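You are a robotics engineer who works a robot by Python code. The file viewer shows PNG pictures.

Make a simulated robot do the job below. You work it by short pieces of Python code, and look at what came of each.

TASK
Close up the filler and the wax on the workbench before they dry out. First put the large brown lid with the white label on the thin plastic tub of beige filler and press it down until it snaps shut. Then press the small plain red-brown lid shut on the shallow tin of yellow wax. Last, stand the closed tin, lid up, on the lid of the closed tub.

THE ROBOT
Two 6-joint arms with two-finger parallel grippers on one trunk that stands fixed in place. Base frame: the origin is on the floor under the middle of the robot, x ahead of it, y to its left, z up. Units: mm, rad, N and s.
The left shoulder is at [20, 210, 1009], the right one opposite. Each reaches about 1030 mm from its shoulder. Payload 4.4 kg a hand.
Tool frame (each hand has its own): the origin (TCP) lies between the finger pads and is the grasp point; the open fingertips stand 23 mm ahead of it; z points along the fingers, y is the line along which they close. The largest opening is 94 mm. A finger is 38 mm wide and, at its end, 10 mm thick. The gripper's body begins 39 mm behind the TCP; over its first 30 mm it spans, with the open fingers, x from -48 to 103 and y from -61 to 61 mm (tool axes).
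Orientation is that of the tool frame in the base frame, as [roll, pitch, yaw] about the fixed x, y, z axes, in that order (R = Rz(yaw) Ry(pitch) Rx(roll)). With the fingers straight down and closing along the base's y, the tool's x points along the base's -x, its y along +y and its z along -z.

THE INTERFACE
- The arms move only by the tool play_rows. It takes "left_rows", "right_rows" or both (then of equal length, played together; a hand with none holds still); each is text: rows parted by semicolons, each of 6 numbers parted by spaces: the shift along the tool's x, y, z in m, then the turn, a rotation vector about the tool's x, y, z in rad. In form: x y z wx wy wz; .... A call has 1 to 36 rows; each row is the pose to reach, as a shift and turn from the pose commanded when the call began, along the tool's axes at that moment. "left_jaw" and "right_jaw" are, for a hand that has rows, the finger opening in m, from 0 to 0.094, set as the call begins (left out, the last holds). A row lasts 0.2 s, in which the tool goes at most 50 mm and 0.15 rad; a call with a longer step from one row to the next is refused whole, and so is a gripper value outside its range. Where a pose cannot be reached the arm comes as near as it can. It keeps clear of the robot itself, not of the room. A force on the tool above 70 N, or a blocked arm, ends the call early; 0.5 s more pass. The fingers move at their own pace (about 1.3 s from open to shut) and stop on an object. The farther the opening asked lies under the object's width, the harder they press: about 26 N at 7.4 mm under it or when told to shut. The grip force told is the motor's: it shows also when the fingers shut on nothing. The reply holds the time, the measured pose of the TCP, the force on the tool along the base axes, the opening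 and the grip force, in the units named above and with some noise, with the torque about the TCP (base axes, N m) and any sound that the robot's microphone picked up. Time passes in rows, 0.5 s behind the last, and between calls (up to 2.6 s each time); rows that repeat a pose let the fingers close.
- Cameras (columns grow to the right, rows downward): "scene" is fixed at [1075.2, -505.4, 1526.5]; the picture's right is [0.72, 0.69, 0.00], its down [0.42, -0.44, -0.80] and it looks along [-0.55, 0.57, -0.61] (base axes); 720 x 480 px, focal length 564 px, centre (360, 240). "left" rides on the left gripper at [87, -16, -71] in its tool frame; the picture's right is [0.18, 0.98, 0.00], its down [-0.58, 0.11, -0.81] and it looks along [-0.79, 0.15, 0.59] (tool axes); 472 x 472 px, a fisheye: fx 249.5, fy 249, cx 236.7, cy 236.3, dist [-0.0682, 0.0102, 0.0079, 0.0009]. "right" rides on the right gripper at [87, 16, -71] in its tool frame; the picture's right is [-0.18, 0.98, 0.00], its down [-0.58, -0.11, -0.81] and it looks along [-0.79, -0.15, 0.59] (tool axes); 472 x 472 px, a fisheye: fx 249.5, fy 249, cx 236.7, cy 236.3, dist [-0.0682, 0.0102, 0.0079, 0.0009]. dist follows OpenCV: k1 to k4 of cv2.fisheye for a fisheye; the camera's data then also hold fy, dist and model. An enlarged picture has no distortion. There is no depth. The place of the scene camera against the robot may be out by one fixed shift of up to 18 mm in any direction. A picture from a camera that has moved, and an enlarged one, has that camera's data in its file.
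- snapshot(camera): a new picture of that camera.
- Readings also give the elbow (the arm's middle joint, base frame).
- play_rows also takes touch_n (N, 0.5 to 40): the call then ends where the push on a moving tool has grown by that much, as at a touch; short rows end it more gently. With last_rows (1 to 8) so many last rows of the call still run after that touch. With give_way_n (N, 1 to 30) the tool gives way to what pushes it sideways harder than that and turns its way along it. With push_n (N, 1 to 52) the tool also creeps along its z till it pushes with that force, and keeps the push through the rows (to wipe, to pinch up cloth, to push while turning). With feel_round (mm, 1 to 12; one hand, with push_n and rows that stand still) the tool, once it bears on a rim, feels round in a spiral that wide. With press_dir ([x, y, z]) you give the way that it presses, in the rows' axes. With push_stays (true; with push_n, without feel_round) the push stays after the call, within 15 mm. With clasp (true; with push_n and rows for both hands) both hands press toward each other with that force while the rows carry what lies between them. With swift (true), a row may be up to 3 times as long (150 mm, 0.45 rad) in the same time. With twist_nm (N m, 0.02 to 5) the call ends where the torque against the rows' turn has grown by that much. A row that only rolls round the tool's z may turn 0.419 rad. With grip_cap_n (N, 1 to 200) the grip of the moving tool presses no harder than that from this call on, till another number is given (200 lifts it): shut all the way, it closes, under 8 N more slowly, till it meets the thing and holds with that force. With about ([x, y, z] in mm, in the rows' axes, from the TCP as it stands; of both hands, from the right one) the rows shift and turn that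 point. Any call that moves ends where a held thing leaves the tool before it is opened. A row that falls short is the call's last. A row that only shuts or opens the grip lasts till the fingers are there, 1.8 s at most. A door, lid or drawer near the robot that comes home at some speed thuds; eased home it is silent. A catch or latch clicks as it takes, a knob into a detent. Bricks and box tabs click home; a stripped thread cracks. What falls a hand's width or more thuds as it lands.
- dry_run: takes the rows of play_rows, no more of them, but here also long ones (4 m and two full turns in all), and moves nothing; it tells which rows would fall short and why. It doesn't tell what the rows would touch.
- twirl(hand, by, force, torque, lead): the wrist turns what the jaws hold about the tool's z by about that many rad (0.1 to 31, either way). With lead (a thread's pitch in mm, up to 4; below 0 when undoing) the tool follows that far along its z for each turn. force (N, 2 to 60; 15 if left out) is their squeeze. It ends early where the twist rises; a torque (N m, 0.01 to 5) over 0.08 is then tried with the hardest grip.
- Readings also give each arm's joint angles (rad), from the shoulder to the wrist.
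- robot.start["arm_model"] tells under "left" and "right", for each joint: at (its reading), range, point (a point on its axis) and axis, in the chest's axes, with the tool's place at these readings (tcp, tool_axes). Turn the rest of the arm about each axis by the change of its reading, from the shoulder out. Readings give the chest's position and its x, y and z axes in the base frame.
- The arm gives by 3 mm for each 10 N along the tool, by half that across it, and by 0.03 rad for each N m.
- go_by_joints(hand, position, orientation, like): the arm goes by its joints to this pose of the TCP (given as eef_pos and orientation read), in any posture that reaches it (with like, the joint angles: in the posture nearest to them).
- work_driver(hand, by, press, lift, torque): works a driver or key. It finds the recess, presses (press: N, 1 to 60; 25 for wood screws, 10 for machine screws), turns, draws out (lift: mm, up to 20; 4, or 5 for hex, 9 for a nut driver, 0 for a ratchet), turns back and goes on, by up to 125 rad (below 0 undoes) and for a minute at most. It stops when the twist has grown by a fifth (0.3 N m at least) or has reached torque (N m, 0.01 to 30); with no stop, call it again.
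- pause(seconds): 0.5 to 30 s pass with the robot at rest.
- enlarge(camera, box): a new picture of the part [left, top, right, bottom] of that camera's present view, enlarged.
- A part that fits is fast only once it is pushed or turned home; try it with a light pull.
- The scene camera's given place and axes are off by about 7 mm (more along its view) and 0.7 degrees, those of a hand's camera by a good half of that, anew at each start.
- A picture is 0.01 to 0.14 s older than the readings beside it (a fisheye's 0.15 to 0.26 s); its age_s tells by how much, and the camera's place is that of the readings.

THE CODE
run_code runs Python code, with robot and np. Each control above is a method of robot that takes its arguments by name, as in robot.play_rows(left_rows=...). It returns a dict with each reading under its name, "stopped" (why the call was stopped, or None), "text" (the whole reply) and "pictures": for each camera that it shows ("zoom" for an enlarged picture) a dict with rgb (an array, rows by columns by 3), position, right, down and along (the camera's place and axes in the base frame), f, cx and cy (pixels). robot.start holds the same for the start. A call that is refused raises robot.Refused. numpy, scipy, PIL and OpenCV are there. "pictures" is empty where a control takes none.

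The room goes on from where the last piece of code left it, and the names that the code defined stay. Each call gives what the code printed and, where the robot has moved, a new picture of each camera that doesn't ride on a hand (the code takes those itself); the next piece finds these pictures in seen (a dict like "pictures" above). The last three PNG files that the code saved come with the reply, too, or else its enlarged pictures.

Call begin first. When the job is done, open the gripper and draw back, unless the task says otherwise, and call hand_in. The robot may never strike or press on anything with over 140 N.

Request:
begin()

```text
The code runs in /workdir/runs/start0.
clock: 0.0
left_eef_pos: [619.8, 203.6, 1251.9]
left_orientation: [-3.139, 0.001, -3.141]
left_contact_force: [-0.9, -0.4, -0.8]
left_moment: [0.0, -0.01, -0.03]
left_finger_gap: 93.9
left_finger_force: 0.2
left_joint angles: [-0.353, 0.445, 0.0, 1.326, -0.328, 1.497, 0.396]
left_elbow: [245.5, 271.0, 1417.0]
right_eef_pos: [606.0, -285.9, 1184.4]
right_orientation: [-3.141, -0.001, -3.141]
right_contact_force: [0.1, -0.4, 0.1]
right_moment: [0.0, 0.02, -0.01]
right_finger_gap: 94.0
right_finger_force: 0.2
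right_joint angles: [-0.197, 0.384, 0.0, 1.524, -0.354, 1.321, 0.3]
right_elbow: [228.4, -314.4, 1418.6]
chest position: [-1.0, -0.4, 1008.7]
chest axes: [[1.0, 0.0, 0.0], [0.0, 1.0, 0.0], [0.0, 0.0, 1.0]]
at 0 s; pictures: scene
```

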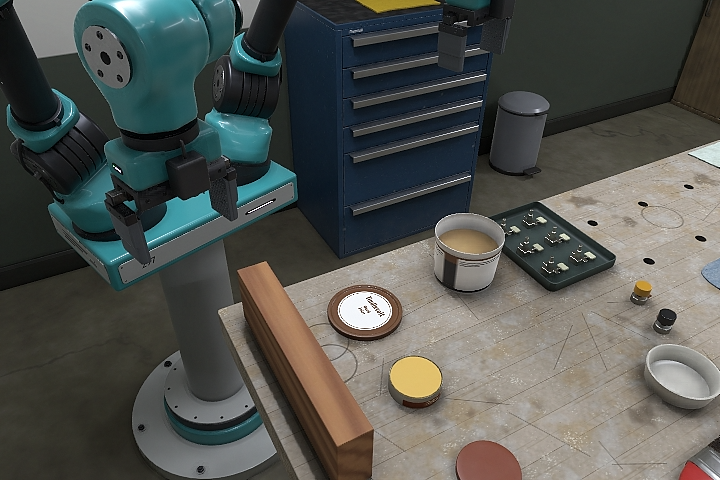

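```python
from PIL import Image
print({k:(v if k not in('pictures','text') else None) for k,v in robot.start.items()})
def sv(p,n): Image.fromarray(p['rgb']).save(n)
L=robot.snapshot(camera='left'); R=robot.snapshot(camera='right')
print(L['text'])
sv(L['pictures']['left'],'l.png'); sv(R['pictures']['right'],'r.png')
print({k:v for k,v in L['pictures']['left'].items() if k!='rgb'})
print({k:v for k,v in robot.start['pictures']['scene'].items() if k!='rgb'})
z=robot.enlarge(camera='scene',box=[300,190,570,480]); sv(z['pictures']['zoom'],'z.png')
```

```text
{'stopped': None, 'text': None, 'clock': 0.0, 'left_eef_pos': [619.8, 203.6, 1251.9], 'left_orientation': [-3.139, 0.001, -3.141], 'left_contact_force': [-0.9, -0.4, -0.8], 'left_moment': [0.0, -0.01, -0.03], 'left_finger_gap': 93.9, 'left_finger_force': 0.2, 'left_joint angles': [-0.353, 0.445, 0.0, 1.326, -0.328, 1.497, 0.396], 'left_elbow': [245.5, 271.0, 1417.0], 'right_eef_pos': [606.0, -285.9, 1184.4], 'right_orientation': [-3.141, -0.001, -3.141], 'right_contact_force': [0.1, -0.4, 0.1], 'right_moment': [0.0, 0.02, -0.01], 'right_finger_gap': 94.0, 'right_finger_force': 0.2, 'right_joint angles': [-0.197, 0.384, 0.0, 1.524, -0.354, 1.321, 0.3], 'right_elbow': [228.4, -314.4, 1418.6], 'chest position': [-1.0, -0.4, 1008.7], 'chest axes': [[1.0, 0.0, 0.0], [0.0, 1.0, 0.0], [0.0, 0.0, 1.0]], 'pictures': None, 'arm_model': {'left': {'at': [-0.35291, 0.44454, 0.0, 1.32662, -0.3276, 1.49802, 0.39706], 'range': [[-2.25147, 2.25147], [-1.46608, 2.05949], [0.0, 0.0], [0.03491, 2.56563], [-2.86234, 2.86234], [-2.00713, 2.00713], [-3.00197, 3.00197]], 'point': [[20.0, 148.4, -167.7], [20.0, 209.6, 0.0], [76.6, 233.5, 126.1], [243.5, 271.0, 408.2], [360.1, 236.4, 438.5], [619.1, 204.2, 420.6], [619.2, 204.1, 350.6]], 'axis':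 [[0.0, 0.3429, 0.9394], [0.3456, 0.8815, -0.3218], [0.0, 0.0, 0.0], [0.3456, 0.8815, -0.3218], [-0.9196, 0.3864, 0.0708], [0.3873, 0.922, -0.0009], [-0.0013, 0.0015, 1.0]], 'slides': [False, False, False, False, False, False, False], 'tcp': [619.3, 203.9, 243.6], 'tool_axes': [[-1.0, 0.0007, -0.0013], [0.0007, 1.0, -0.0015], [0.0013, -0.0015, -1.0]]}, 'right': {'at': [-0.1967, 0.38345, 0.0, 1.52402, -0.35448, 1.32104, 0.30002], 'range': [[-2.25147, 2.25147], [-1.46608, 2.05949], [0.0, 0.0], [0.03491, 2.56563], [-2.86234, 2.86234], [-2.00713, 2.00713], [-3.00197, 3.00197]], 'point': [[20.0, -148.4, -167.7], [20.0, -209.6, 0.0], [71.5, -244.6, 125.7], [228.9, -314.0, 407.2], [351.9, -290.8, 415.2], [605.9, -286.1, 352.9], [605.9, -286.1, 282.9]], 'axis': [[0.0, 0.3429, -0.9394], [-0.1954, 0.9213, 0.3363], [0.0, 0.0, 0.0], [-0.1954, 0.9213, 0.3363], [0.9257, 0.2865, -0.2472], [-0.2957, 0.9553, -0.0001], [0.0, -0.0001, -1.0]], 'slides': [False, False, False, False, False, False, False], 'tcp': [605.9, -286.1, 175.9], 'tool_axes': [[-1.0, -0.0001, 0.0], [-0.0001, 1.0, -0.0001], [0.0, -0.0001, -1.0]]}}}
taken
{'position': array([ 533.5,  187.5, 1324.2]), 'right': array([-0.1839,  0.9829, -0.0018]), 'down': array([0.5816, 0.1103, 0.8059]), 'along': array([ 0.7924,  0.147 , -0.592 ]), 'f': 249.5, 'cx': 236.7, 'cy': 236.3, 'fy': 249.0, 'dist': array([-0.0682,  0.0102,  0.0079,  0.0009]), 'model': 'fisheye', 'age_s': 0.171}
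{'position': array([1075.2, -505.4, 1526.5]), 'right': array([0.7211, 0.6929, 0.    ]), 'down': array([ 0.4199, -0.437 , -0.7954]), 'along': array([-0.5511,  0.5736, -0.606 ]), 'f': 563.8, 'cx': 360.0, 'cy': 240.0, 'age_s': 0.018}
at 0 s; pictures: l.png, r.png, z.png
```

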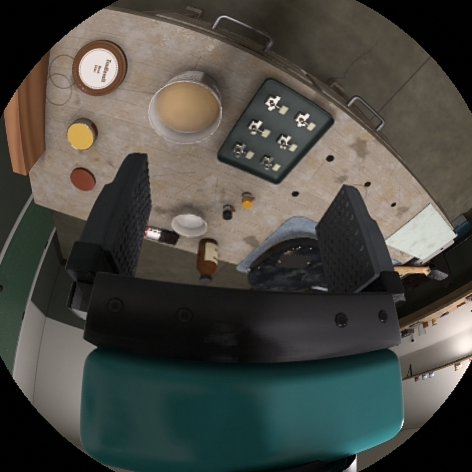

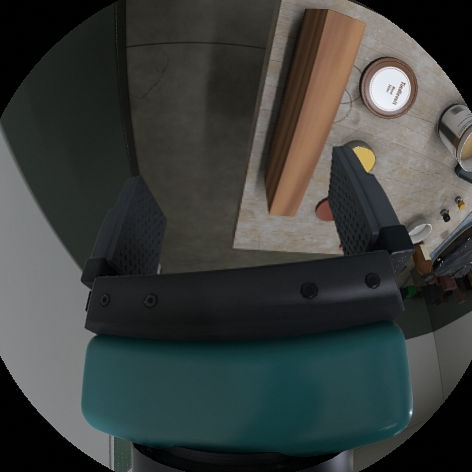

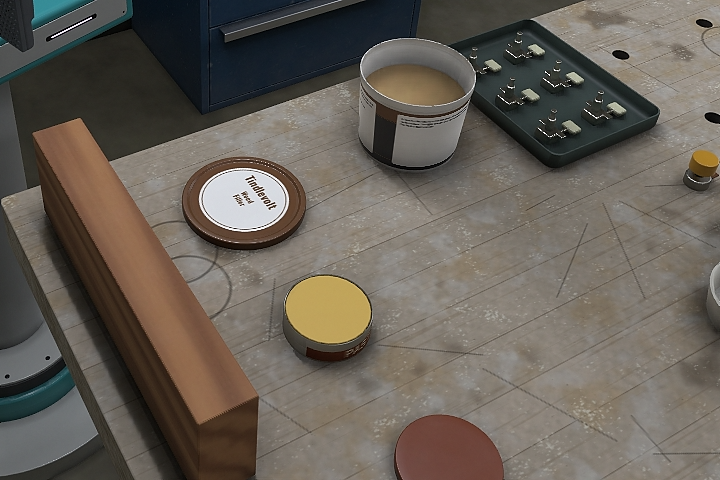

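```python
import cv2
from scipy.spatial.transform import Rotation as Rot
from scipy.optimize import least_squares
np.set_printoptions(precision=3,suppress=True)
def ray(p,u,v):
    if p.get('model')=='fisheye':
        K=np.array([[p['f'],0,p['cx']],[0,p['fy'],p['cy']],[0,0,1.]])
        x=(u-p['cx'])/p['f']; y=(v-p['cy'])/p['fy']; td=np.hypot(x,y); k=p['dist']; t=td
        for _ in range(20):
            t=t-(t*(1+k[0]*t**2+k[1]*t**4+k[2]*t**6+k[3]*t**8)-td)/(1+3*k[0]*t**2+5*k[1]*t**4+7*k[2]*t**6+9*k[3]*t**8)
        s=np.sin(t)/max(td,1e-9); d=np.array([x*s,y*s,np.cos(t)])
    else:
        d=np.array([(u-p['cx'])/p['f'],(v-p['cy'])/p.get('fy',p['f']),1.])
    d=d[0]*np.array(p['right'])+d[1]*np.array(p['down'])+d[2]*np.array(p['along'])
    return np.array(p['position'],float),d/np.linalg.norm(d)
def proj(p,X):
    X=np.atleast_2d(X)-np.array(p['position']); c=np.stack([X@p['right'],X@p['down'],X@p['along']],1)
    if p.get('model')=='fisheye':
        r=np.hypot(c[:,0],c[:,1]); t=np.arctan2(r,c[:,2]); k=p['dist']
        td=t*(1+k[0]*t**2+k[1]*t**4+k[2]*t**6+k[3]*t**8)
        return np.stack([p['cx']+p['f']*td*c[:,0]/r,p['cy']+p['fy']*td*c[:,1]/r],1)
    return np.stack([p['cx']+p['f']*c[:,0]/c[:,2],p['cy']+p.get('fy',p['f'])*c[:,1]/c[:,2]],1)
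def tri(*rs):
    A=np.zeros((3,3));b=np.zeros(3)
    for o,d in rs:
        M=np.eye(3)-np.outer(d,d);A+=M;b+=M@o
    X=np.linalg.solve(A,b)
    return X,[round(float(np.linalg.norm(np.cross(X-o,d))),1) for o,d in rs]
def onz(p,u,v,z):
    o,d=ray(p,u,v); return o+d*(z-o[2])/d[2]
S=robot.start['pictures']['scene']; pl=L['pictures']['left']; pr=R['pictures']['right']
print('tub',tri(ray(S,469.5,235),ray(pl,185,104)))
print('lid',tri(ray(S,365,310),ray(pl,99,68),ray(pr,388,86)))
print('tin',tri(ray(S,415,376),ray(pl,80,135),ray(pr,360,157)))
print('red',tri(ray(S,488,465),ray(pl,83,179)))
print('wood',tri(ray(S,373,430),ray(pr,296,214)),tri(ray(S,266,261),ray(pr,365,22)))
```

```text
tub (array([691.555, 141.385, 977.688]), [6.2, 6.2])
lid (array([640.625, -43.733, 903.467]), [2.3, 0.9, 2.7])
tin (array([782.882, -95.55 , 917.696]), [2.5, 3.8, 4.7])
red (array([ 927.023, -131.664,  905.647]), [0.6, 0.6])
wood (array([ 833.216, -230.116,  988.1  ]), [2.6, 2.6]) (array([ 529.495, -138.11 ,  997.369]), [0.4, 0.4])
at 0 s; pictures: none, as the robot has not moved
```

```python
def zoom(cam,box,n=None):
    z=robot.enlarge(camera=cam,box=[int(b) for b in box])['pictures']['zoom']
    if n: sv(z,n)
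    return z
z1=zoom('scene',[315,275,415,350],'a.png')
z2=zoom('scene',[420,200,530,300],'b.png')
z3=zoom('right',[345,45,430,130],'c.png')
for z in (z1,z2,z3): print({k:v for k,v in z.items() if k!='rgb'},z['rgb'].shape)
```

```text
{'position': array([1075.2, -505.4, 1526.5]), 'right': array([0.721, 0.693, 0.   ]), 'down': array([ 0.42 , -0.437, -0.795]), 'along': array([-0.551,  0.574, -0.606]), 'f': 3608.6, 'cx': 328.0, 'cy': -224.0, 'age_s': 0.018} (480, 720, 3)
{'position': array([1075.2, -505.4, 1526.5]), 'right': array([0.721, 0.693, 0.   ]), 'down': array([ 0.42 , -0.437, -0.795]), 'along': array([-0.551,  0.574, -0.606]), 'f': 2706.4, 'cx': -192.0, 'cy': 192.0, 'age_s': 0.018} (480, 720, 3)
{'position': array([ 518.7, -268.9, 1256.9]), 'right': array([0.184, 0.983, 0.001]), 'down': array([ 0.582, -0.11 ,  0.806]), 'along': array([ 0.792, -0.148, -0.592]), 'f': 287.9, 'cx': -145.6, 'cy': 617.2, 'age_s': 0.231} (472, 472, 3)
at 0 s; pictures: a.png, b.png, c.png
```

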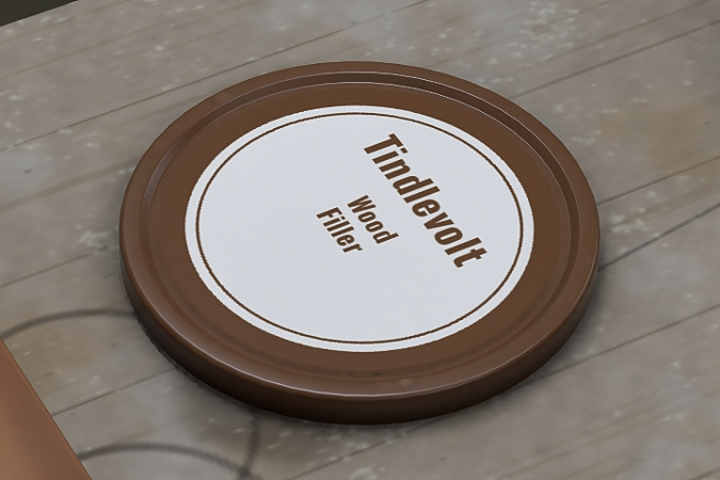

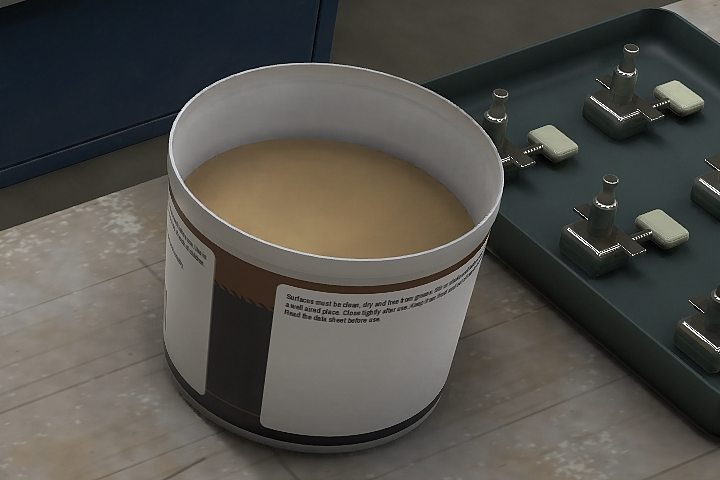

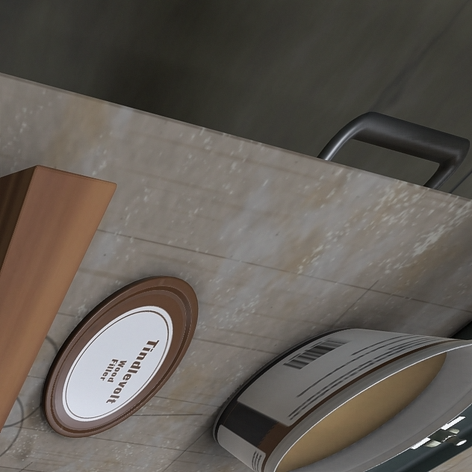

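```python
st={k:v for k,v in robot.start.items()}
def upd(r):
    for k,v in r.items():
        if k not in('pictures',): st[k]=v
    return r
def pose(h):
    return np.array(st[h+'_eef_pos'],float),Rot.from_euler('xyz',st[h+'_orientation']).as_matrix()
D=np.diag([-1.,1,-1])
def Rd(yaw=0,tilt=0):
    # yaw about base z (deg); tilt (deg): fingers lean forward (+x before yaw)
    return Rot.from_euler('z',yaw,degrees=True).as_matrix()@Rot.from_euler('y',-tilt,degrees=True).as_matrix()@D
def mkrows(h,P,Rt=None,step=30,astep=0.12,hold=0):
    p0,R0=pose(h)
    if Rt is None: Rt=R0
    d=R0.T@(np.array(P,float)-p0)/1000; w=Rot.from_matrix(R0.T@Rt).as_rotvec()
    n=int(max(1,np.ceil(np.linalg.norm(d)*1000/step),np.ceil(np.linalg.norm(w)/astep)))
    rows=[np.r_[d,w]*(i+1)/n for i in range(n)]+[np.r_[d,w]]*hold
    return rows
def txt(rows): return '; '.join(' '.join('%.5f'%x for x in r) for r in rows)
def rep(h,r=None):
    p,Rm=pose(h)
    print(h,'p',p,'z',Rm[:,2],'y',Rm[:,1],'F',st[h+'_contact_force'],'M',st[h+'_moment'],'gap',st[h+'_finger_gap'],'gf',st[h+'_finger_force'],'stop',st['stopped'])
def move(h,P,Rt=None,step=30,astep=0.12,hold=1,jaw=None,quiet=False,**kw):
    rows=mkrows(h,P,Rt,step,astep,hold)
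    assert len(rows)<=36,len(rows)
    a={h+'_rows':txt(rows)}
    if jaw is not None: a[h+'_jaw']=jaw/1000
    r=upd(robot.play_rows(**a,**kw))
    if not quiet: rep(h)
    for l in r['text'].split('\n'):
        if any(w in l.lower() for w in('sound','click','thud','short','heard')): print('  >>',l)
    return r
def dry(h,P,Rt=None):
    r=robot.dry_run(**{h+'_rows':txt(mkrows(h,P,Rt,40,0.14))}); print(r['text'])
def snap(h,n=None):
    r=robot.snapshot(camera=h); p=r['pictures'][h]
    p['tcp']=pose(h)
    if n: sv(p,n)
    return p
dry('left',[700,60,1100],Rd())
r=move('left',[720,50,1120],Rd(),hold=2)
print(r['text'])
pA=snap('left','a.png')
```

```text
every row is in reach
left p [ 718.6   51.3 1119.8] z [-0.001 -0.003 -1.   ] y [-0.001  1.    -0.003] F [0.1, 0.7, -0.5] M [-0.03, -0.01, 0.0] gap 93.9 gf 0.1 stop None
clock: 2.2
left_eef_pos: [718.6, 51.3, 1119.8]
left_orientation: [-3.139, -0.001, -3.141]
left_contact_force: [0.1, 0.7, -0.5]
left_mean force: [0.63, -0.39, 0.03]
left_moment: [-0.03, -0.01, 0.0]
left_finger_gap: 93.9
left_finger_force: 0.1
left_joint angles: [-0.431, 0.82, 0.0, 1.115, -0.323, 1.368, 0.522]
left_elbow: [355.7, 159.7, 1333.3]
right_eef_pos: [606.0, -285.9, 1184.4]
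right_orientation: [-3.141, -0.001, -3.141]
right_contact_force: [0.3, -0.1, 0.9]
right_mean force: [0.02, -0.03, 0.24]
right_moment: [-0.02, -0.01, 0.0]
right_finger_gap: 94.0
right_finger_force: 0.0
right_joint angles: [-0.197, 0.384, 0.0, 1.524, -0.354, 1.321, 0.3]
right_elbow: [228.4, -314.4, 1418.6]
left joints allow a turn about the tool's z of: [3.491, -2.443]
chest position: [-1.0, -0.4, 1008.7]
chest axes: [[1.0, 0.0, 0.0], [0.0, 1.0, 0.0], [0.0, 0.0, 1.0]]
at 2 s; pictures: scene, a.png
```

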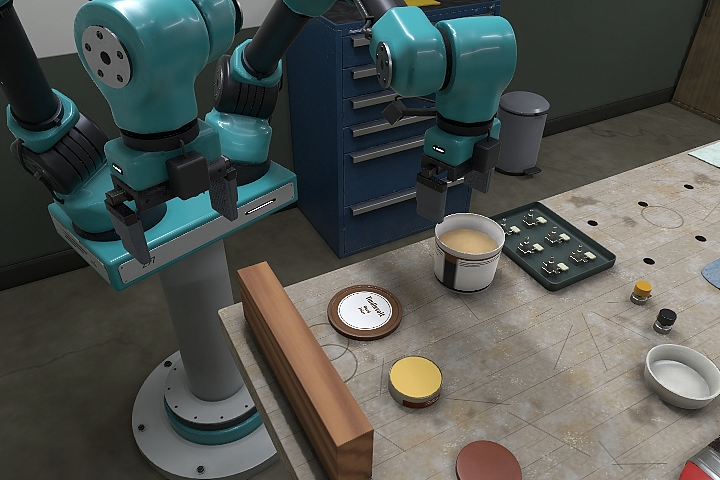

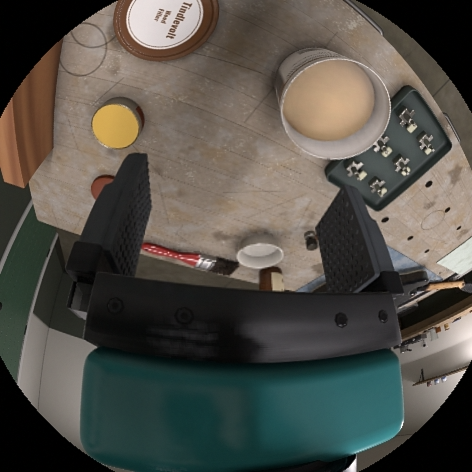

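```python
views=[pl,pA]; pl['tcp']=(np.array(robot.start['left_eef_pos']),Rot.from_euler('xyz',robot.start['left_orientation']).as_matrix())
ims=[]
for P,Rm in [([640,70,1080],Rd(0,0)),([620,-10,1060],Rd(0,-20)),([690,40,1090],Rd(-50,-15)),([700,110,1090],Rd(-90,-15)),([660,60,1100],Rd(45,-15)),([740,-40,1060],Rd(0,-10))]:
    move('left',P,Rm,hold=3)
    p=snap('left'); views.append(p); ims.append(p['rgb'])
Image.fromarray(np.vstack([np.hstack(ims[:3]),np.hstack(ims[3:])])).save('a.png')
```

```text
left p [ 640.3   70.  1079.7] z [ 0.001 -0.003 -1.   ] y [-0.001  1.    -0.003] F [-0.1, -1.3, -0.6] M [0.05, -0.01, -0.01] gap 93.9 gf 0.1 stop None
left p [ 620.1   -9.5 1060.5] z [-0.338  0.003 -0.941] y [0.001 1.    0.003] F [0.0, -0.3, -0.6] M [-0.01, -0.01, -0.01] gap 93.9 gf 0.1 stop None
left p [ 688.5   37.3 1090.2] z [-0.17   0.201 -0.965] y [ 0.767  0.642 -0.002] F [0.0, 1.0, -0.1] M [0.0, -0.03, 0.03] gap 93.9 gf 0.0 stop None
left p [ 701.9  111.3 1089.4] z [ 0.002  0.255 -0.967] y [ 1.    -0.004  0.001] F [-0.1, -0.6, -0.3] M [-0.01, 0.01, 0.03] gap 93.9 gf 0.0 stop None
left p [ 659.6   60.7 1099.8] z [-0.183 -0.178 -0.967] y [-0.709  0.705  0.004] F [-0.8, -0.3, -0.8] M [0.03, -0.03, 0.0] gap 93.9 gf 0.1 stop None
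left p [ 738.5  -41.2 1060.2] z [-0.175 -0.001 -0.985] y [-0.003  1.    -0.001] F [0.1, 0.0, 0.1] M [0.0, 0.03, -0.02] gap 93.9 gf 0.0 stop None
at 16 s; pictures: scene, a.png
```

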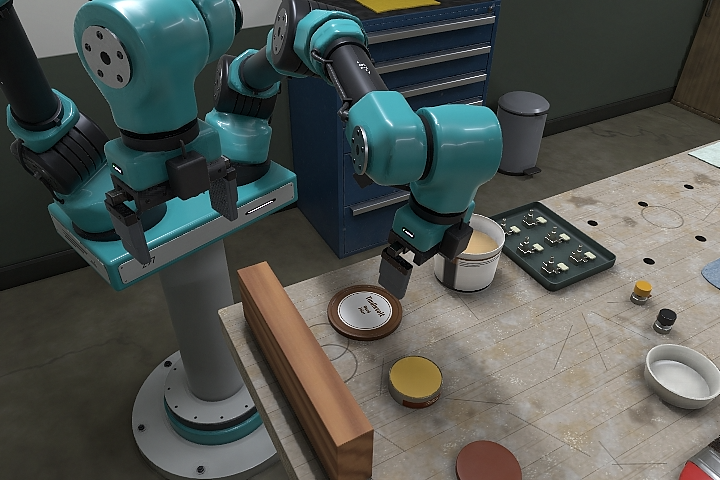

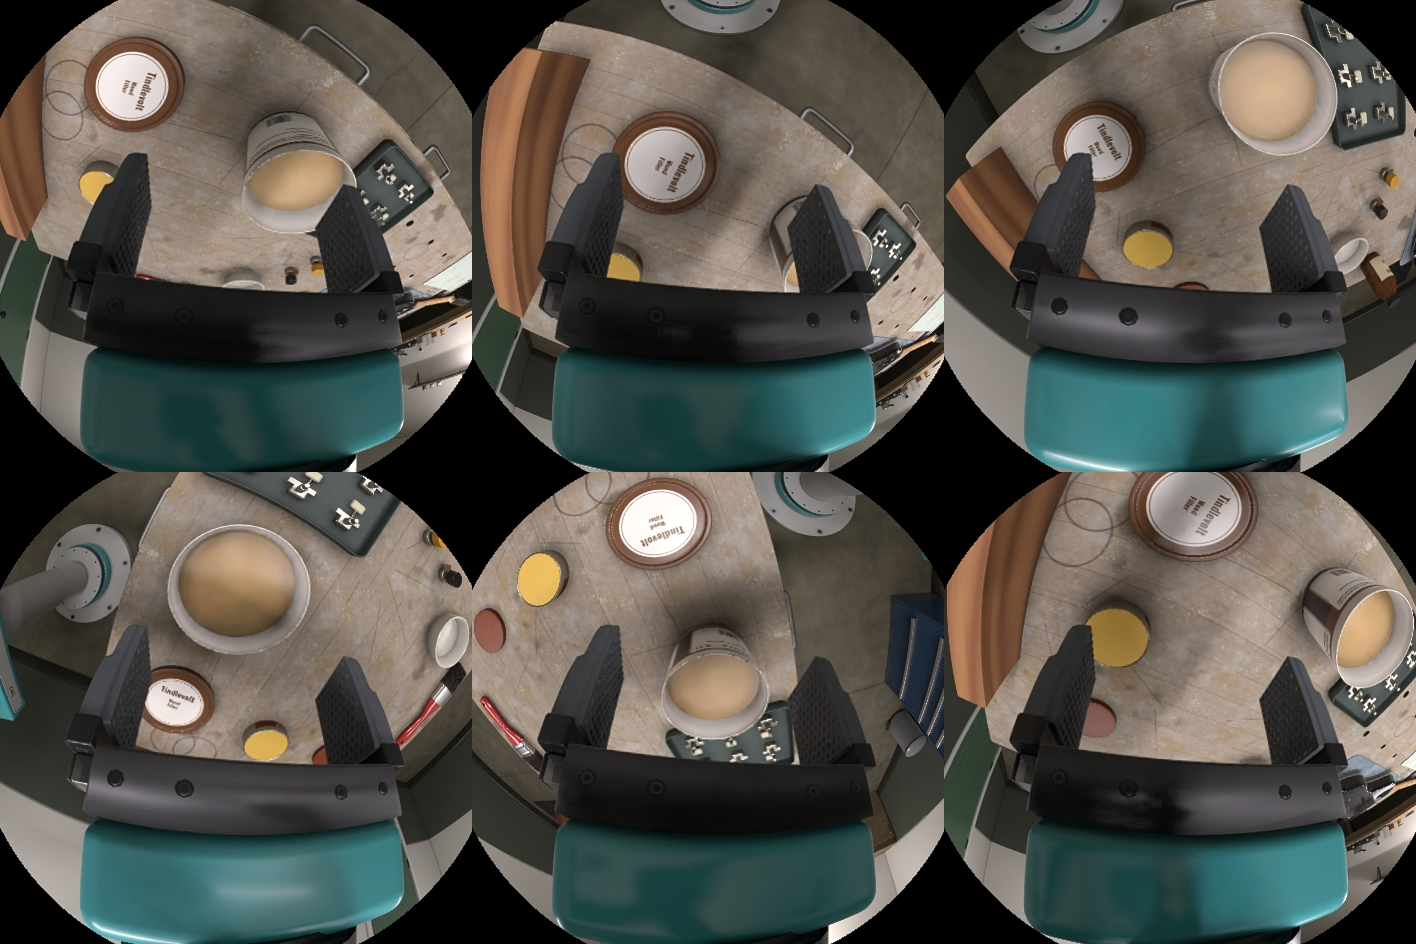

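```python
def ortho(p,z,x0=450,x1=1000,y0=-250,y1=400,s=1.0):
    xs=np.arange(x0,x1,s); ys=np.arange(y0,y1,s)
    X,Y=np.meshgrid(xs,ys,indexing='ij')
    P=np.stack([X.ravel(),Y.ravel(),np.full(X.size,z)],1)
    uv=proj(p,P).reshape(X.shape+(2,)).astype(np.float32)
    return cv2.remap(p['rgb'],uv[...,0],uv[...,1],cv2.INTER_CUBIC),uv
gm=np.zeros((472,472),np.uint8); cv2.circle(gm,(236,236),255,1,-1)
cv2.fillPoly(gm,[np.array([[120,147],[155,147],[158,220],[145,268],[322,285],[310,220],[340,178],[365,183],[412,280],[472,472],[0,472],[55,265],[85,200]])],0)
o=[ortho(v,893)[0] for v in views]+[ortho(S,893)[0]]
M=np.vstack([np.hstack(o[i*3:i*3+3]) for i in range(3)])
Image.fromarray(M).resize((1560,1320)).save('a.png')
```

```text
at 16 s; pictures: a.png
```

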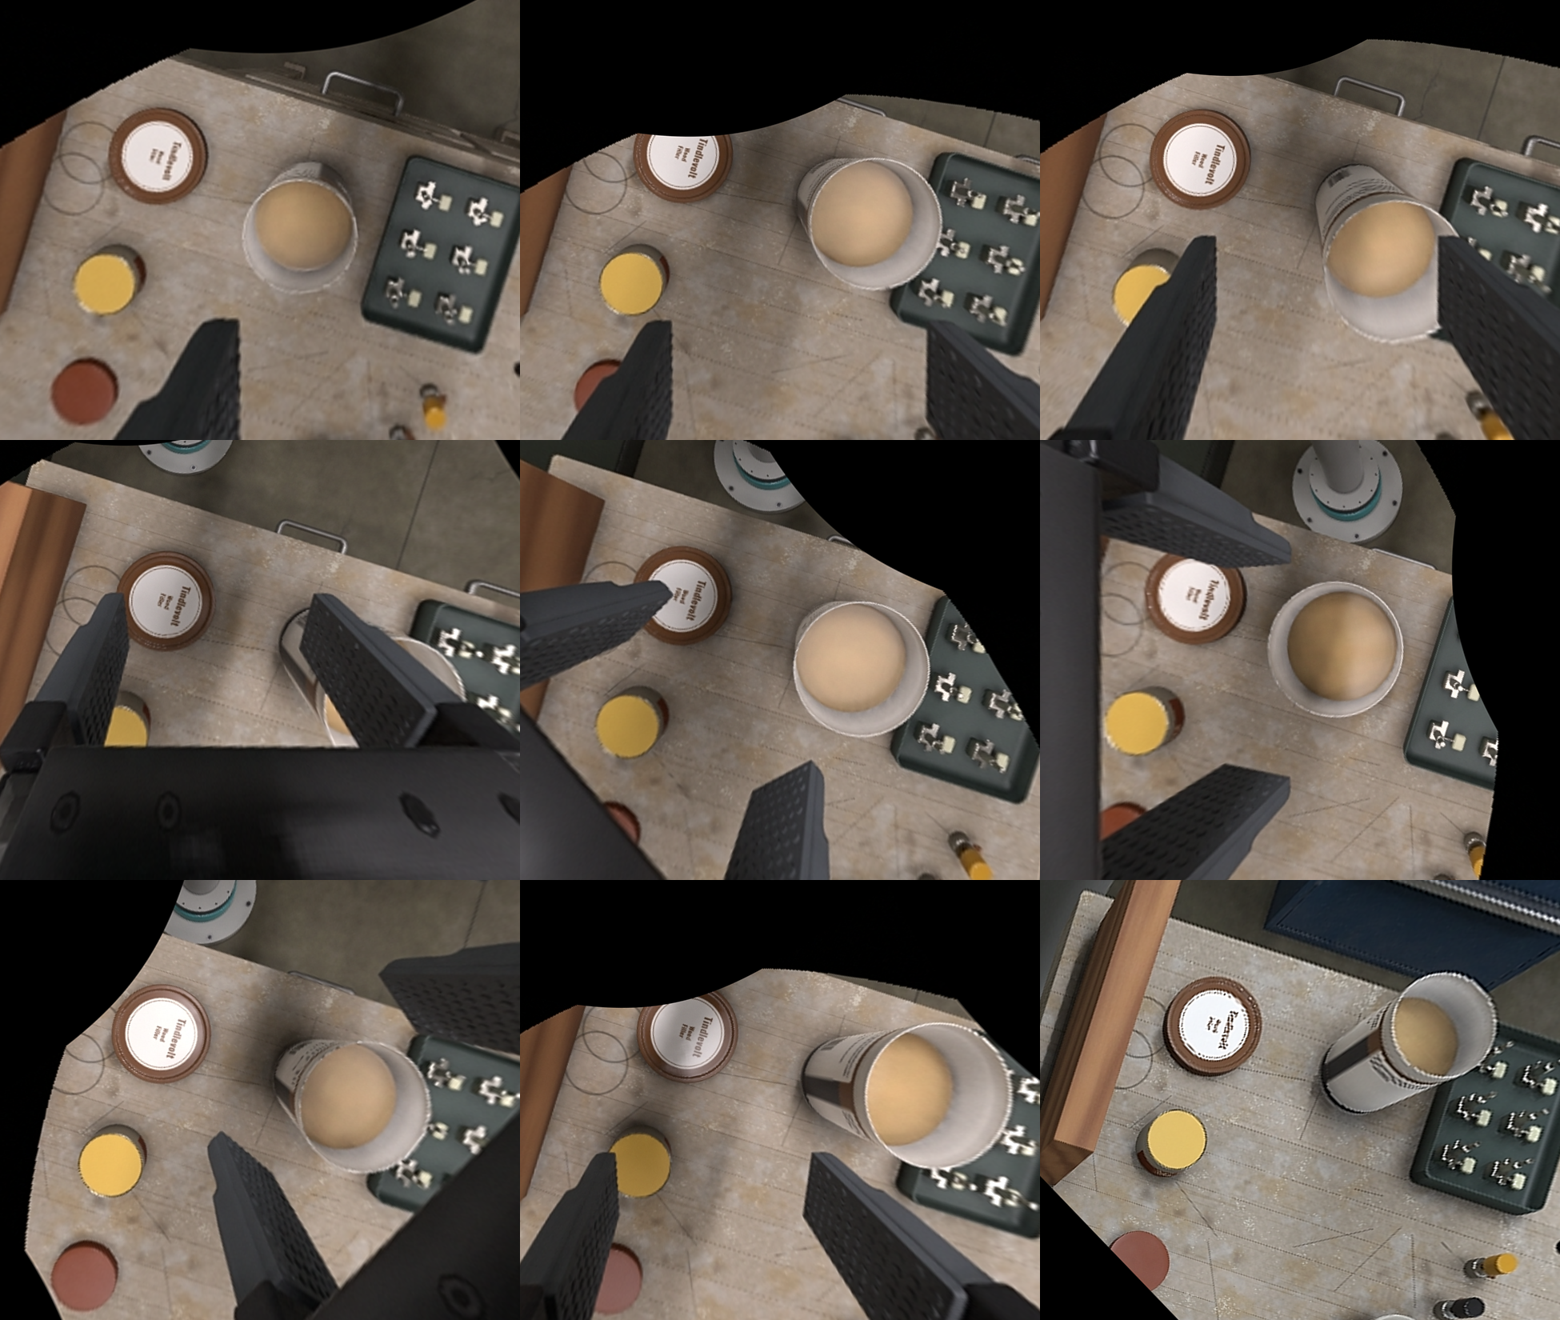

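```python
def corr(p,c):
    q=dict(p); A=np.stack([p['right'],p['down'],p['along']],1)
    U,_,Vt=np.linalg.svd(A); A=U@Vt
    q['position']=np.array(p['position'])+A@c[:3]
    B=A@Rot.from_rotvec(c[3:6]).as_matrix(); q['right'],q['down'],q['along']=B.T
    return q
def rays(p,uv):
    uv=np.atleast_2d(uv).astype(float)
    x=(uv[:,0]-p['cx'])/p['f']; y=(uv[:,1]-p['cy'])/p.get('fy',p['f'])
    if p.get('model')=='fisheye':
        td=np.hypot(x,y); k=p['dist']; t=td.copy()
        for _ in range(6):
            t=t-(t*(1+k[0]*t**2+k[1]*t**4+k[2]*t**6+k[3]*t**8)-td)/(1+3*k[0]*t**2+5*k[1]*t**4+7*k[2]*t**6+9*k[3]*t**8)
        s=np.sin(t)/np.maximum(td,1e-9); d=np.stack([x*s,y*s,np.cos(t)],1)
    else: d=np.stack([x,y,np.ones_like(x)],1)
    d=d@np.stack([p['right'],p['down'],p['along']]); return d/np.linalg.norm(d,axis=1)[:,None]
def onzs(p,uv,z):
    d=rays(p,uv); o=np.array(p['position']); return o+d*((z-o[2])/d[:,2])[:,None]
def prep(p,z):
    im,uv=ortho(p,z)
    g=cv2.cvtColor(im,cv2.COLOR_RGB2GRAY).astype(np.float32)
    base=gm if p.get('model')=='fisheye' else np.ones(p['rgb'].shape[:2],np.uint8)
    m=cv2.remap(base,uv[...,0],uv[...,1],cv2.INTER_NEAREST)
    l=np.log(g+10); hp=cv2.GaussianBlur(l,(0,0),1.2)-cv2.GaussianBlur(l,(0,0),6)
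    return hp,m,uv
def match(allv,z):
    pr_=[prep(p,z) for p in allv]; out=[]; W=18; Sr=9
    for i in range(len(allv)):
        for j in range(i+1,len(allv)):
            a,ma,ua=pr_[i]; b,mb,ub=pr_[j]; A=[];B=[]
            for r in range(W+Sr,550-W-Sr,18):
                for c in range(W+Sr,650-W-Sr,18):
                    x,y=450+r,-250+c
                    if x<545+0.33*(y+44)+12: continue
                    if not(ma[r-W:r+W+1,c-W:c+W+1].all() and mb[r-W:r+W+1,c-W:c+W+1].all()): continue
                    t=a[r-W:r+W+1,c-W:c+W+1]
                    if np.abs(t).max()>0.16: continue
                    s=cv2.matchTemplate(b[r-W-Sr:r+W+Sr+1,c-W-Sr:c+W+Sr+1],t,cv2.TM_CCOEFF_NORMED)
                    k=np.unravel_index(s.argmax(),s.shape)
                    if s[k]<0.65 or min(k)==0 or max(k)==2*Sr: continue
                    f=lambda m,z0,p:0.5*(m-p)/(m-2*z0+p)
                    dr=k[0]-Sr+f(s[k[0]-1,k[1]],s[k],s[k[0]+1,k[1]]); dc=k[1]-Sr+f(s[k[0],k[1]-1],s[k],s[k[0],k[1]+1])
                    A.append(proj(allv[i],[x,y,z])[0]); B.append(proj(allv[j],[x+dr,y+dc,z])[0])
            if len(A)>3: out.append((i,j,np.array(A),np.array(B)))
    return out
allv=views+[S]; kinds=[0]*len(views)+[1]
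cal=np.zeros(13); cal[12]=893
for it in range(2):
    cv_=[corr(p,cal[6*k:6*k+6]) for p,k in zip(allv,kinds)]
    ms=match(cv_,cal[12])
    def res(x):
        cv_=[corr(p,x[6*k:6*k+6]) for p,k in zip(allv,kinds)]
        r=[(onzs(cv_[i],A,x[12])-onzs(cv_[j],B,x[12]))[:,:2].ravel() for i,j,A,B in ms]
        return np.r_[np.concatenate(r),x[:3]/3,x[3:6]/0.005,x[6:9]/7,x[9:12]/0.01]
    s=least_squares(res,cal,loss='soft_l1',f_scale=0.7,x_scale=[1,1,1,.003,.003,.003]*2+[1]); 
    print(len(s.fun)//2,np.median(np.abs(res(cal))),np.median(np.abs(s.fun))); cal=s.x; print(np.round(cal,4).tolist())
print([(i,j,len(A)) for i,j,A,B in ms])
```

```text
2286 3.5823114812375056 0.6081639239203582
[-2.3913, 0.1779, 3.4585, -0.004, 0.0022, -0.0048, 2.6989, 3.4996, 14.3184, 0.003, -0.0002, -0.0135, 904.7423]
2692 0.6113137602806624 0.5851778604734754
[-1.9858, -0.423, 3.6306, -0.0052, 0.0013, -0.0049, 0.9967, 3.656, 14.1408, 0.003, 0.002, -0.0129, 904.5009]
[(0, 1, 120), (0, 2, 100), (0, 3, 32), (0, 4, 82), (0, 5, 89), (0, 6, 45), (0, 7, 57), (0, 8, 122), (1, 2, 140), (1, 3, 35), (1, 4, 94), (1, 5, 90), (1, 6, 55), (1, 7, 112), (1, 8, 174), (2, 3, 33), (2, 4, 71), (2, 5, 68), (2, 6, 31), (2, 7, 88), (2, 8, 131), (3, 4, 54), (3, 5, 13), (3, 6, 33), (3, 7, 42), (3, 8, 50), (4, 5, 57), (4, 6, 60), (4, 7, 82), (4, 8, 118), (5, 6, 17), (5, 7, 36), (5, 8, 96), (6, 7, 65), (6, 8, 65), (7, 8, 129)]
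at 16 s; pictures: none, as the robot has not moved
```

```python
CL=cal[:6].copy(); CS=cal[6:12].copy(); CR=np.zeros(6)
cvw=[corr(p,CL) for p in views]+[corr(S,CS)]
Sc=cvw[-1]
print('tub',tri(ray(Sc,469.5,235),ray(cvw[0],185,104),ray(cvw[5],239,117),ray(cvw[4],333,94)))
print('lid',tri(ray(Sc,365,310),ray(cvw[0],99,68),ray(cvw[2],133,86),ray(cvw[3],192,165)))
print('tin',tri(ray(Sc,415,376),ray(cvw[0],80,135),ray(cvw[4],203,247)))
print('red',tri(ray(Sc,488,465),ray(cvw[0],83,179),ray(cvw[6],18,158)))
def circ(c,n=72):
    a=np.linspace(0,2*np.pi,n,endpoint=False)
    return np.stack([c[0]+c[3]*np.cos(a),c[1]+c[3]*np.sin(a),np.full(n,c[2])],1)
from scipy.ndimage import map_coordinates,gaussian_filter1d
def edges(p,c,feat,w=5,n=72,thr=0.0,mask=True):
    # strongest fall of feat going outward
    F=feat(p['rgb'].astype(np.float32)); a=np.linspace(0,2*np.pi,n,endpoint=False); rr=np.arange(-w,w+.01,0.1); out=[]
    H,Wd=F.shape
    for t in a:
        P=np.stack([c[0]+(c[3]+rr)*np.cos(t),c[1]+(c[3]+rr)*np.sin(t),np.full(len(rr),c[2])],1)
        uv=proj(p,P)
        if uv.min()<1 or uv[:,0].max()>Wd-2 or uv[:,1].max()>H-2: continue
        if mask and p.get('model')=='fisheye' and not gm[uv[:,1].astype(int),uv[:,0].astype(int)].all(): continue
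        v=map_coordinates(F,[uv[:,1],uv[:,0]],order=1); px=np.linalg.norm(uv[-1]-uv[0])/len(rr)
        g=-gaussian_filter1d(v,max(1,0.6/px),order=1)/px; k=g.argmax()
        if 2<k<len(rr)-3 and g[k]>thr: out.append(uv[k])
    return np.array(out).reshape(-1,2)
def fitc(ps,c,feat,ws=(6,3),thr=5,fixz=False):
    c=np.array(c,float)
    for w in ws:
        E=[edges(p,c,feat,w,thr=thr) for p in ps]
        def res(x):
            z=c[2] if fixz else x[2]
            return np.concatenate([np.linalg.norm(onzs(p,e,z)[:,:2]-x[:2],axis=1)-x[3] for p,e in zip(ps,E) if len(e)])
        s=least_squares(res,c,loss='cauchy',f_scale=0.5); c=s.x
    print(c,'n',[len(e) for e in E],'med',np.median(np.abs(s.fun)).round(2)); return c
white=lambda im: im[...,2]
yellow=lambda im: (im[...,0]+im[...,1])/2-im[...,2]
red=lambda im: im[...,0]-im[...,1]
gray=lambda im: im.mean(2)
```

```text
tub (array([697.417, 136.906, 982.723]), [4.1, 8.1, 3.3, 3.0])
lid (array([646.408, -41.974, 909.39 ]), [0.4, 0.5, 1.2, 1.7])
tin (array([787.61 , -95.463, 923.178]), [0.8, 1.3, 1.5])
red (array([ 926.24 , -128.708,  911.312]), [1.2, 1.5, 2.6])
at 16 s; pictures: none, as the robot has not moved
```

```python
lab=fitc(cvw,[646.4,-42,909.4,42],white,ws=(4,2))
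wax=fitc(cvw,[787.6,-95.5,925,33],yellow,ws=(6,3))
rl=fitc(cvw,[926.2,-128.7,912,37],red,ws=(6,3),thr=2)
tub=fitc([cvw[i] for i in (0,1,2,4,5,6,7)]+[corr(z2,CS)],[697,134,985,56],white,ws=(8,4,2),thr=8)
def over(p,cs,sc=1):
    im=cv2.resize(p['rgb'],None,fx=sc,fy=sc,interpolation=cv2.INTER_CUBIC).copy()
    for c in cs:
        for u in proj(p,circ(c,90)): 
            if np.isfinite(u).all() and abs(u).max()<5000: cv2.circle(im,(int(round((u[0]+.5)*sc-.5)),int(round((u[1]+.5)*sc-.5))),1,(0,255,0),-1)
    return im
Image.fromarray(np.hstack([over(cvw[i],[lab,wax,rl,tub],2)[:600] for i in (4,5)])).save('a.png')
Image.fromarray(np.hstack([over(corr(z1,CS),[lab]),over(corr(z2,CS),[tub])])).save('b.png')
```

```text
[646.096 -43.614 912.154  41.817] n [72, 45, 72, 60, 51, 52, 72, 58, 72] med 0.39
[789.384 -96.485 925.777  33.91 ] n [72, 68, 30, 10, 72, 44, 72, 51, 72] med 0.32
[ 929.485 -131.288  910.936   37.718] n [67, 11, 0, 0, 0, 5, 72, 32, 43] med 0.2
[700.443 138.033 992.409  54.942] n [62, 72, 45, 72, 62, 54, 67, 71] med 0.43
at 16 s; pictures: a.png, b.png
```

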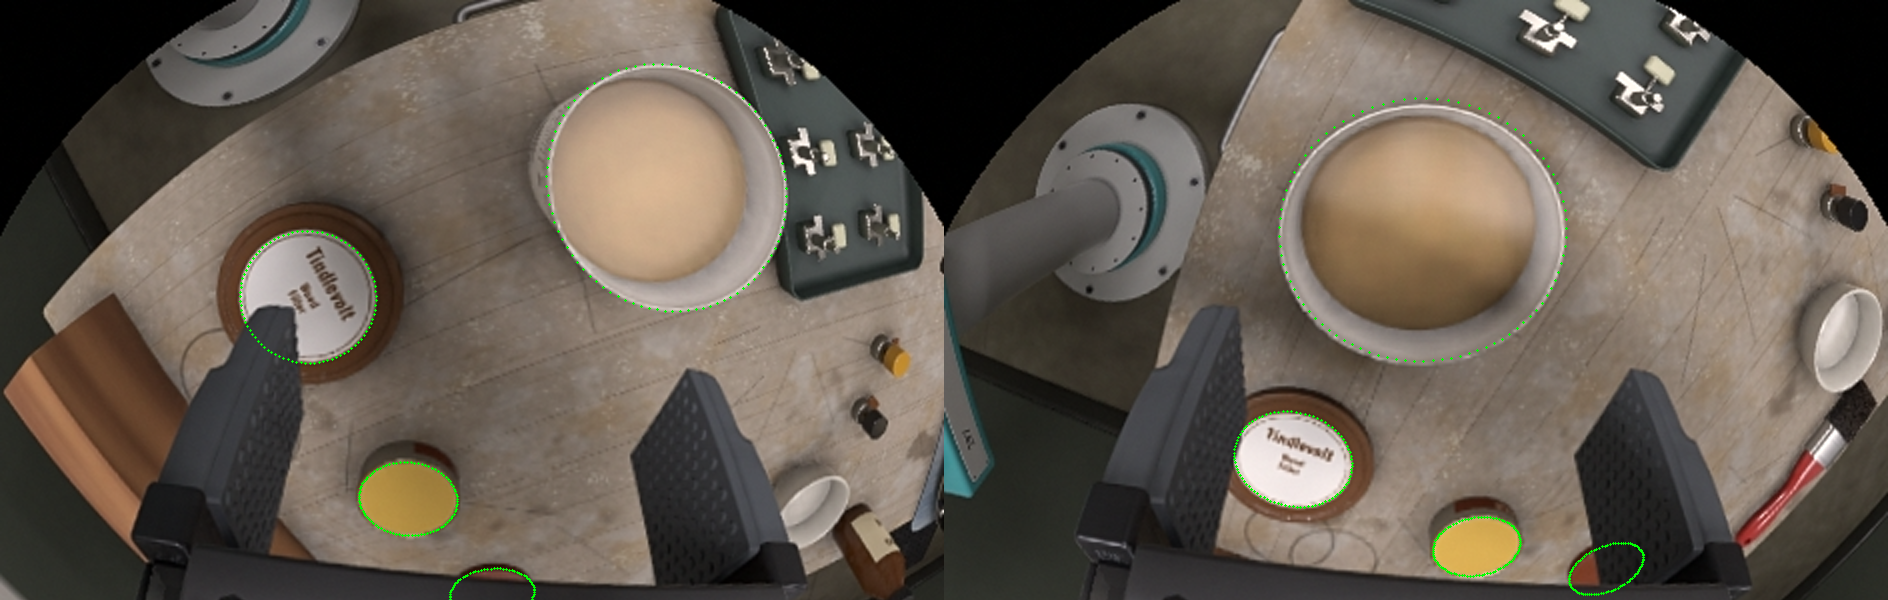

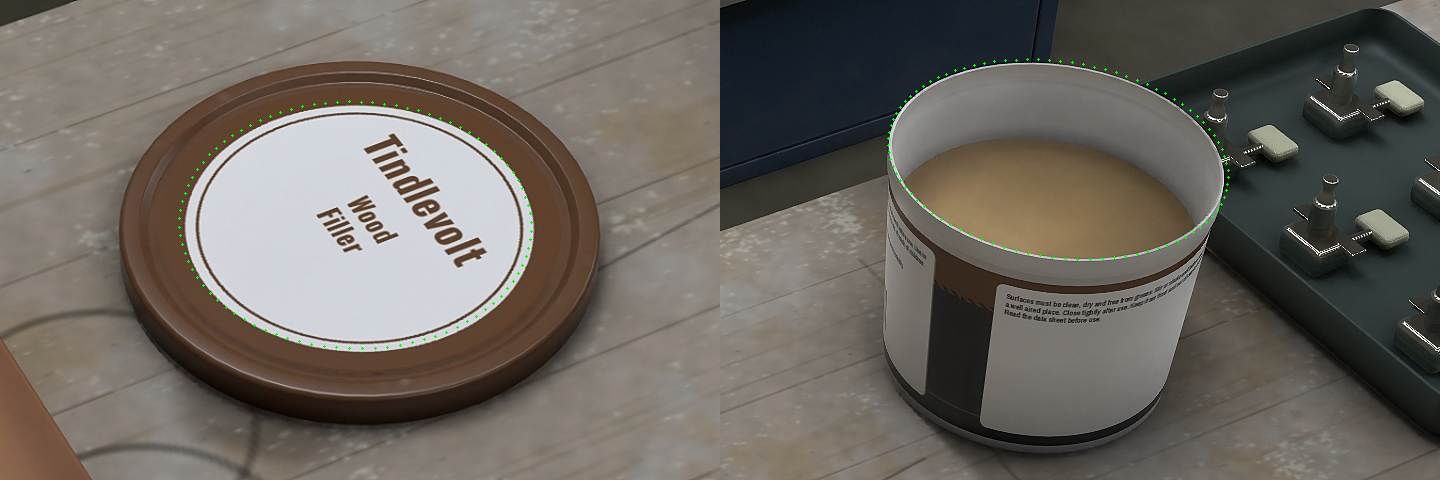

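```python
move('left',[610,-25,1040],Rd(0,0))
move('left',[590,-25,960],Rd(0,0),hold=4)
p=snap('left','a.png'); views.append(p)
zz=zoom('left',[130,90,340,300],'b.png')
```

```text
left p [ 613.1  -23.  1040.2] z [ 0.002  0.003 -1.   ] y [0.003 1.    0.003] F [0.4, 0.0, 0.9] M [-0.04, -0.01, 0.01] gap 93.9 gf 0.0 stop None
left p [590.9 -27.8 960.3] z [-0.004 -0.006 -1.   ] y [ 0.004  1.    -0.006] F [-0.3, -0.2, 0.3] M [0.01, -0.01, 0.03] gap 93.9 gf 0.1 stop None
at 19 s; pictures: scene, a.png, b.png
```

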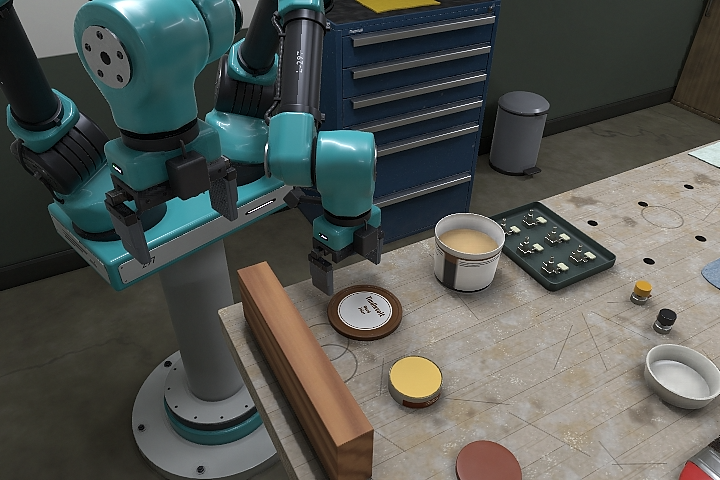

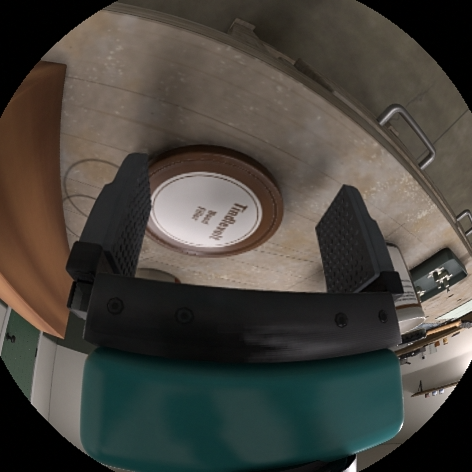

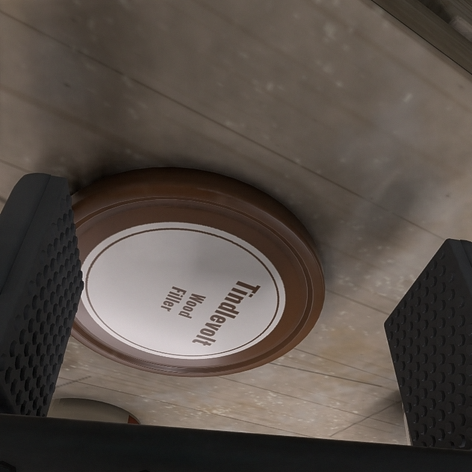

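```python
za=zoom('left',[180,200,260,280]); zb=zoom('left',[180,125,260,205]); zc=zoom('left',[225,160,305,240])
Image.fromarray(np.hstack([za['rgb'][::-1,::-1],zb['rgb'][::-1,::-1],zc['rgb'][::-1,::-1]])).save('a.png')
zs=zoom('scene',[325,280,405,345]); 
im=zs['rgb'].astype(float); im=(255*(im/255)**0.6).astype(np.uint8)
Image.fromarray(im).resize((1440,960),Image.LANCZOS).save('b.png')
```

```text
at 19 s; pictures: a.png, b.png
```

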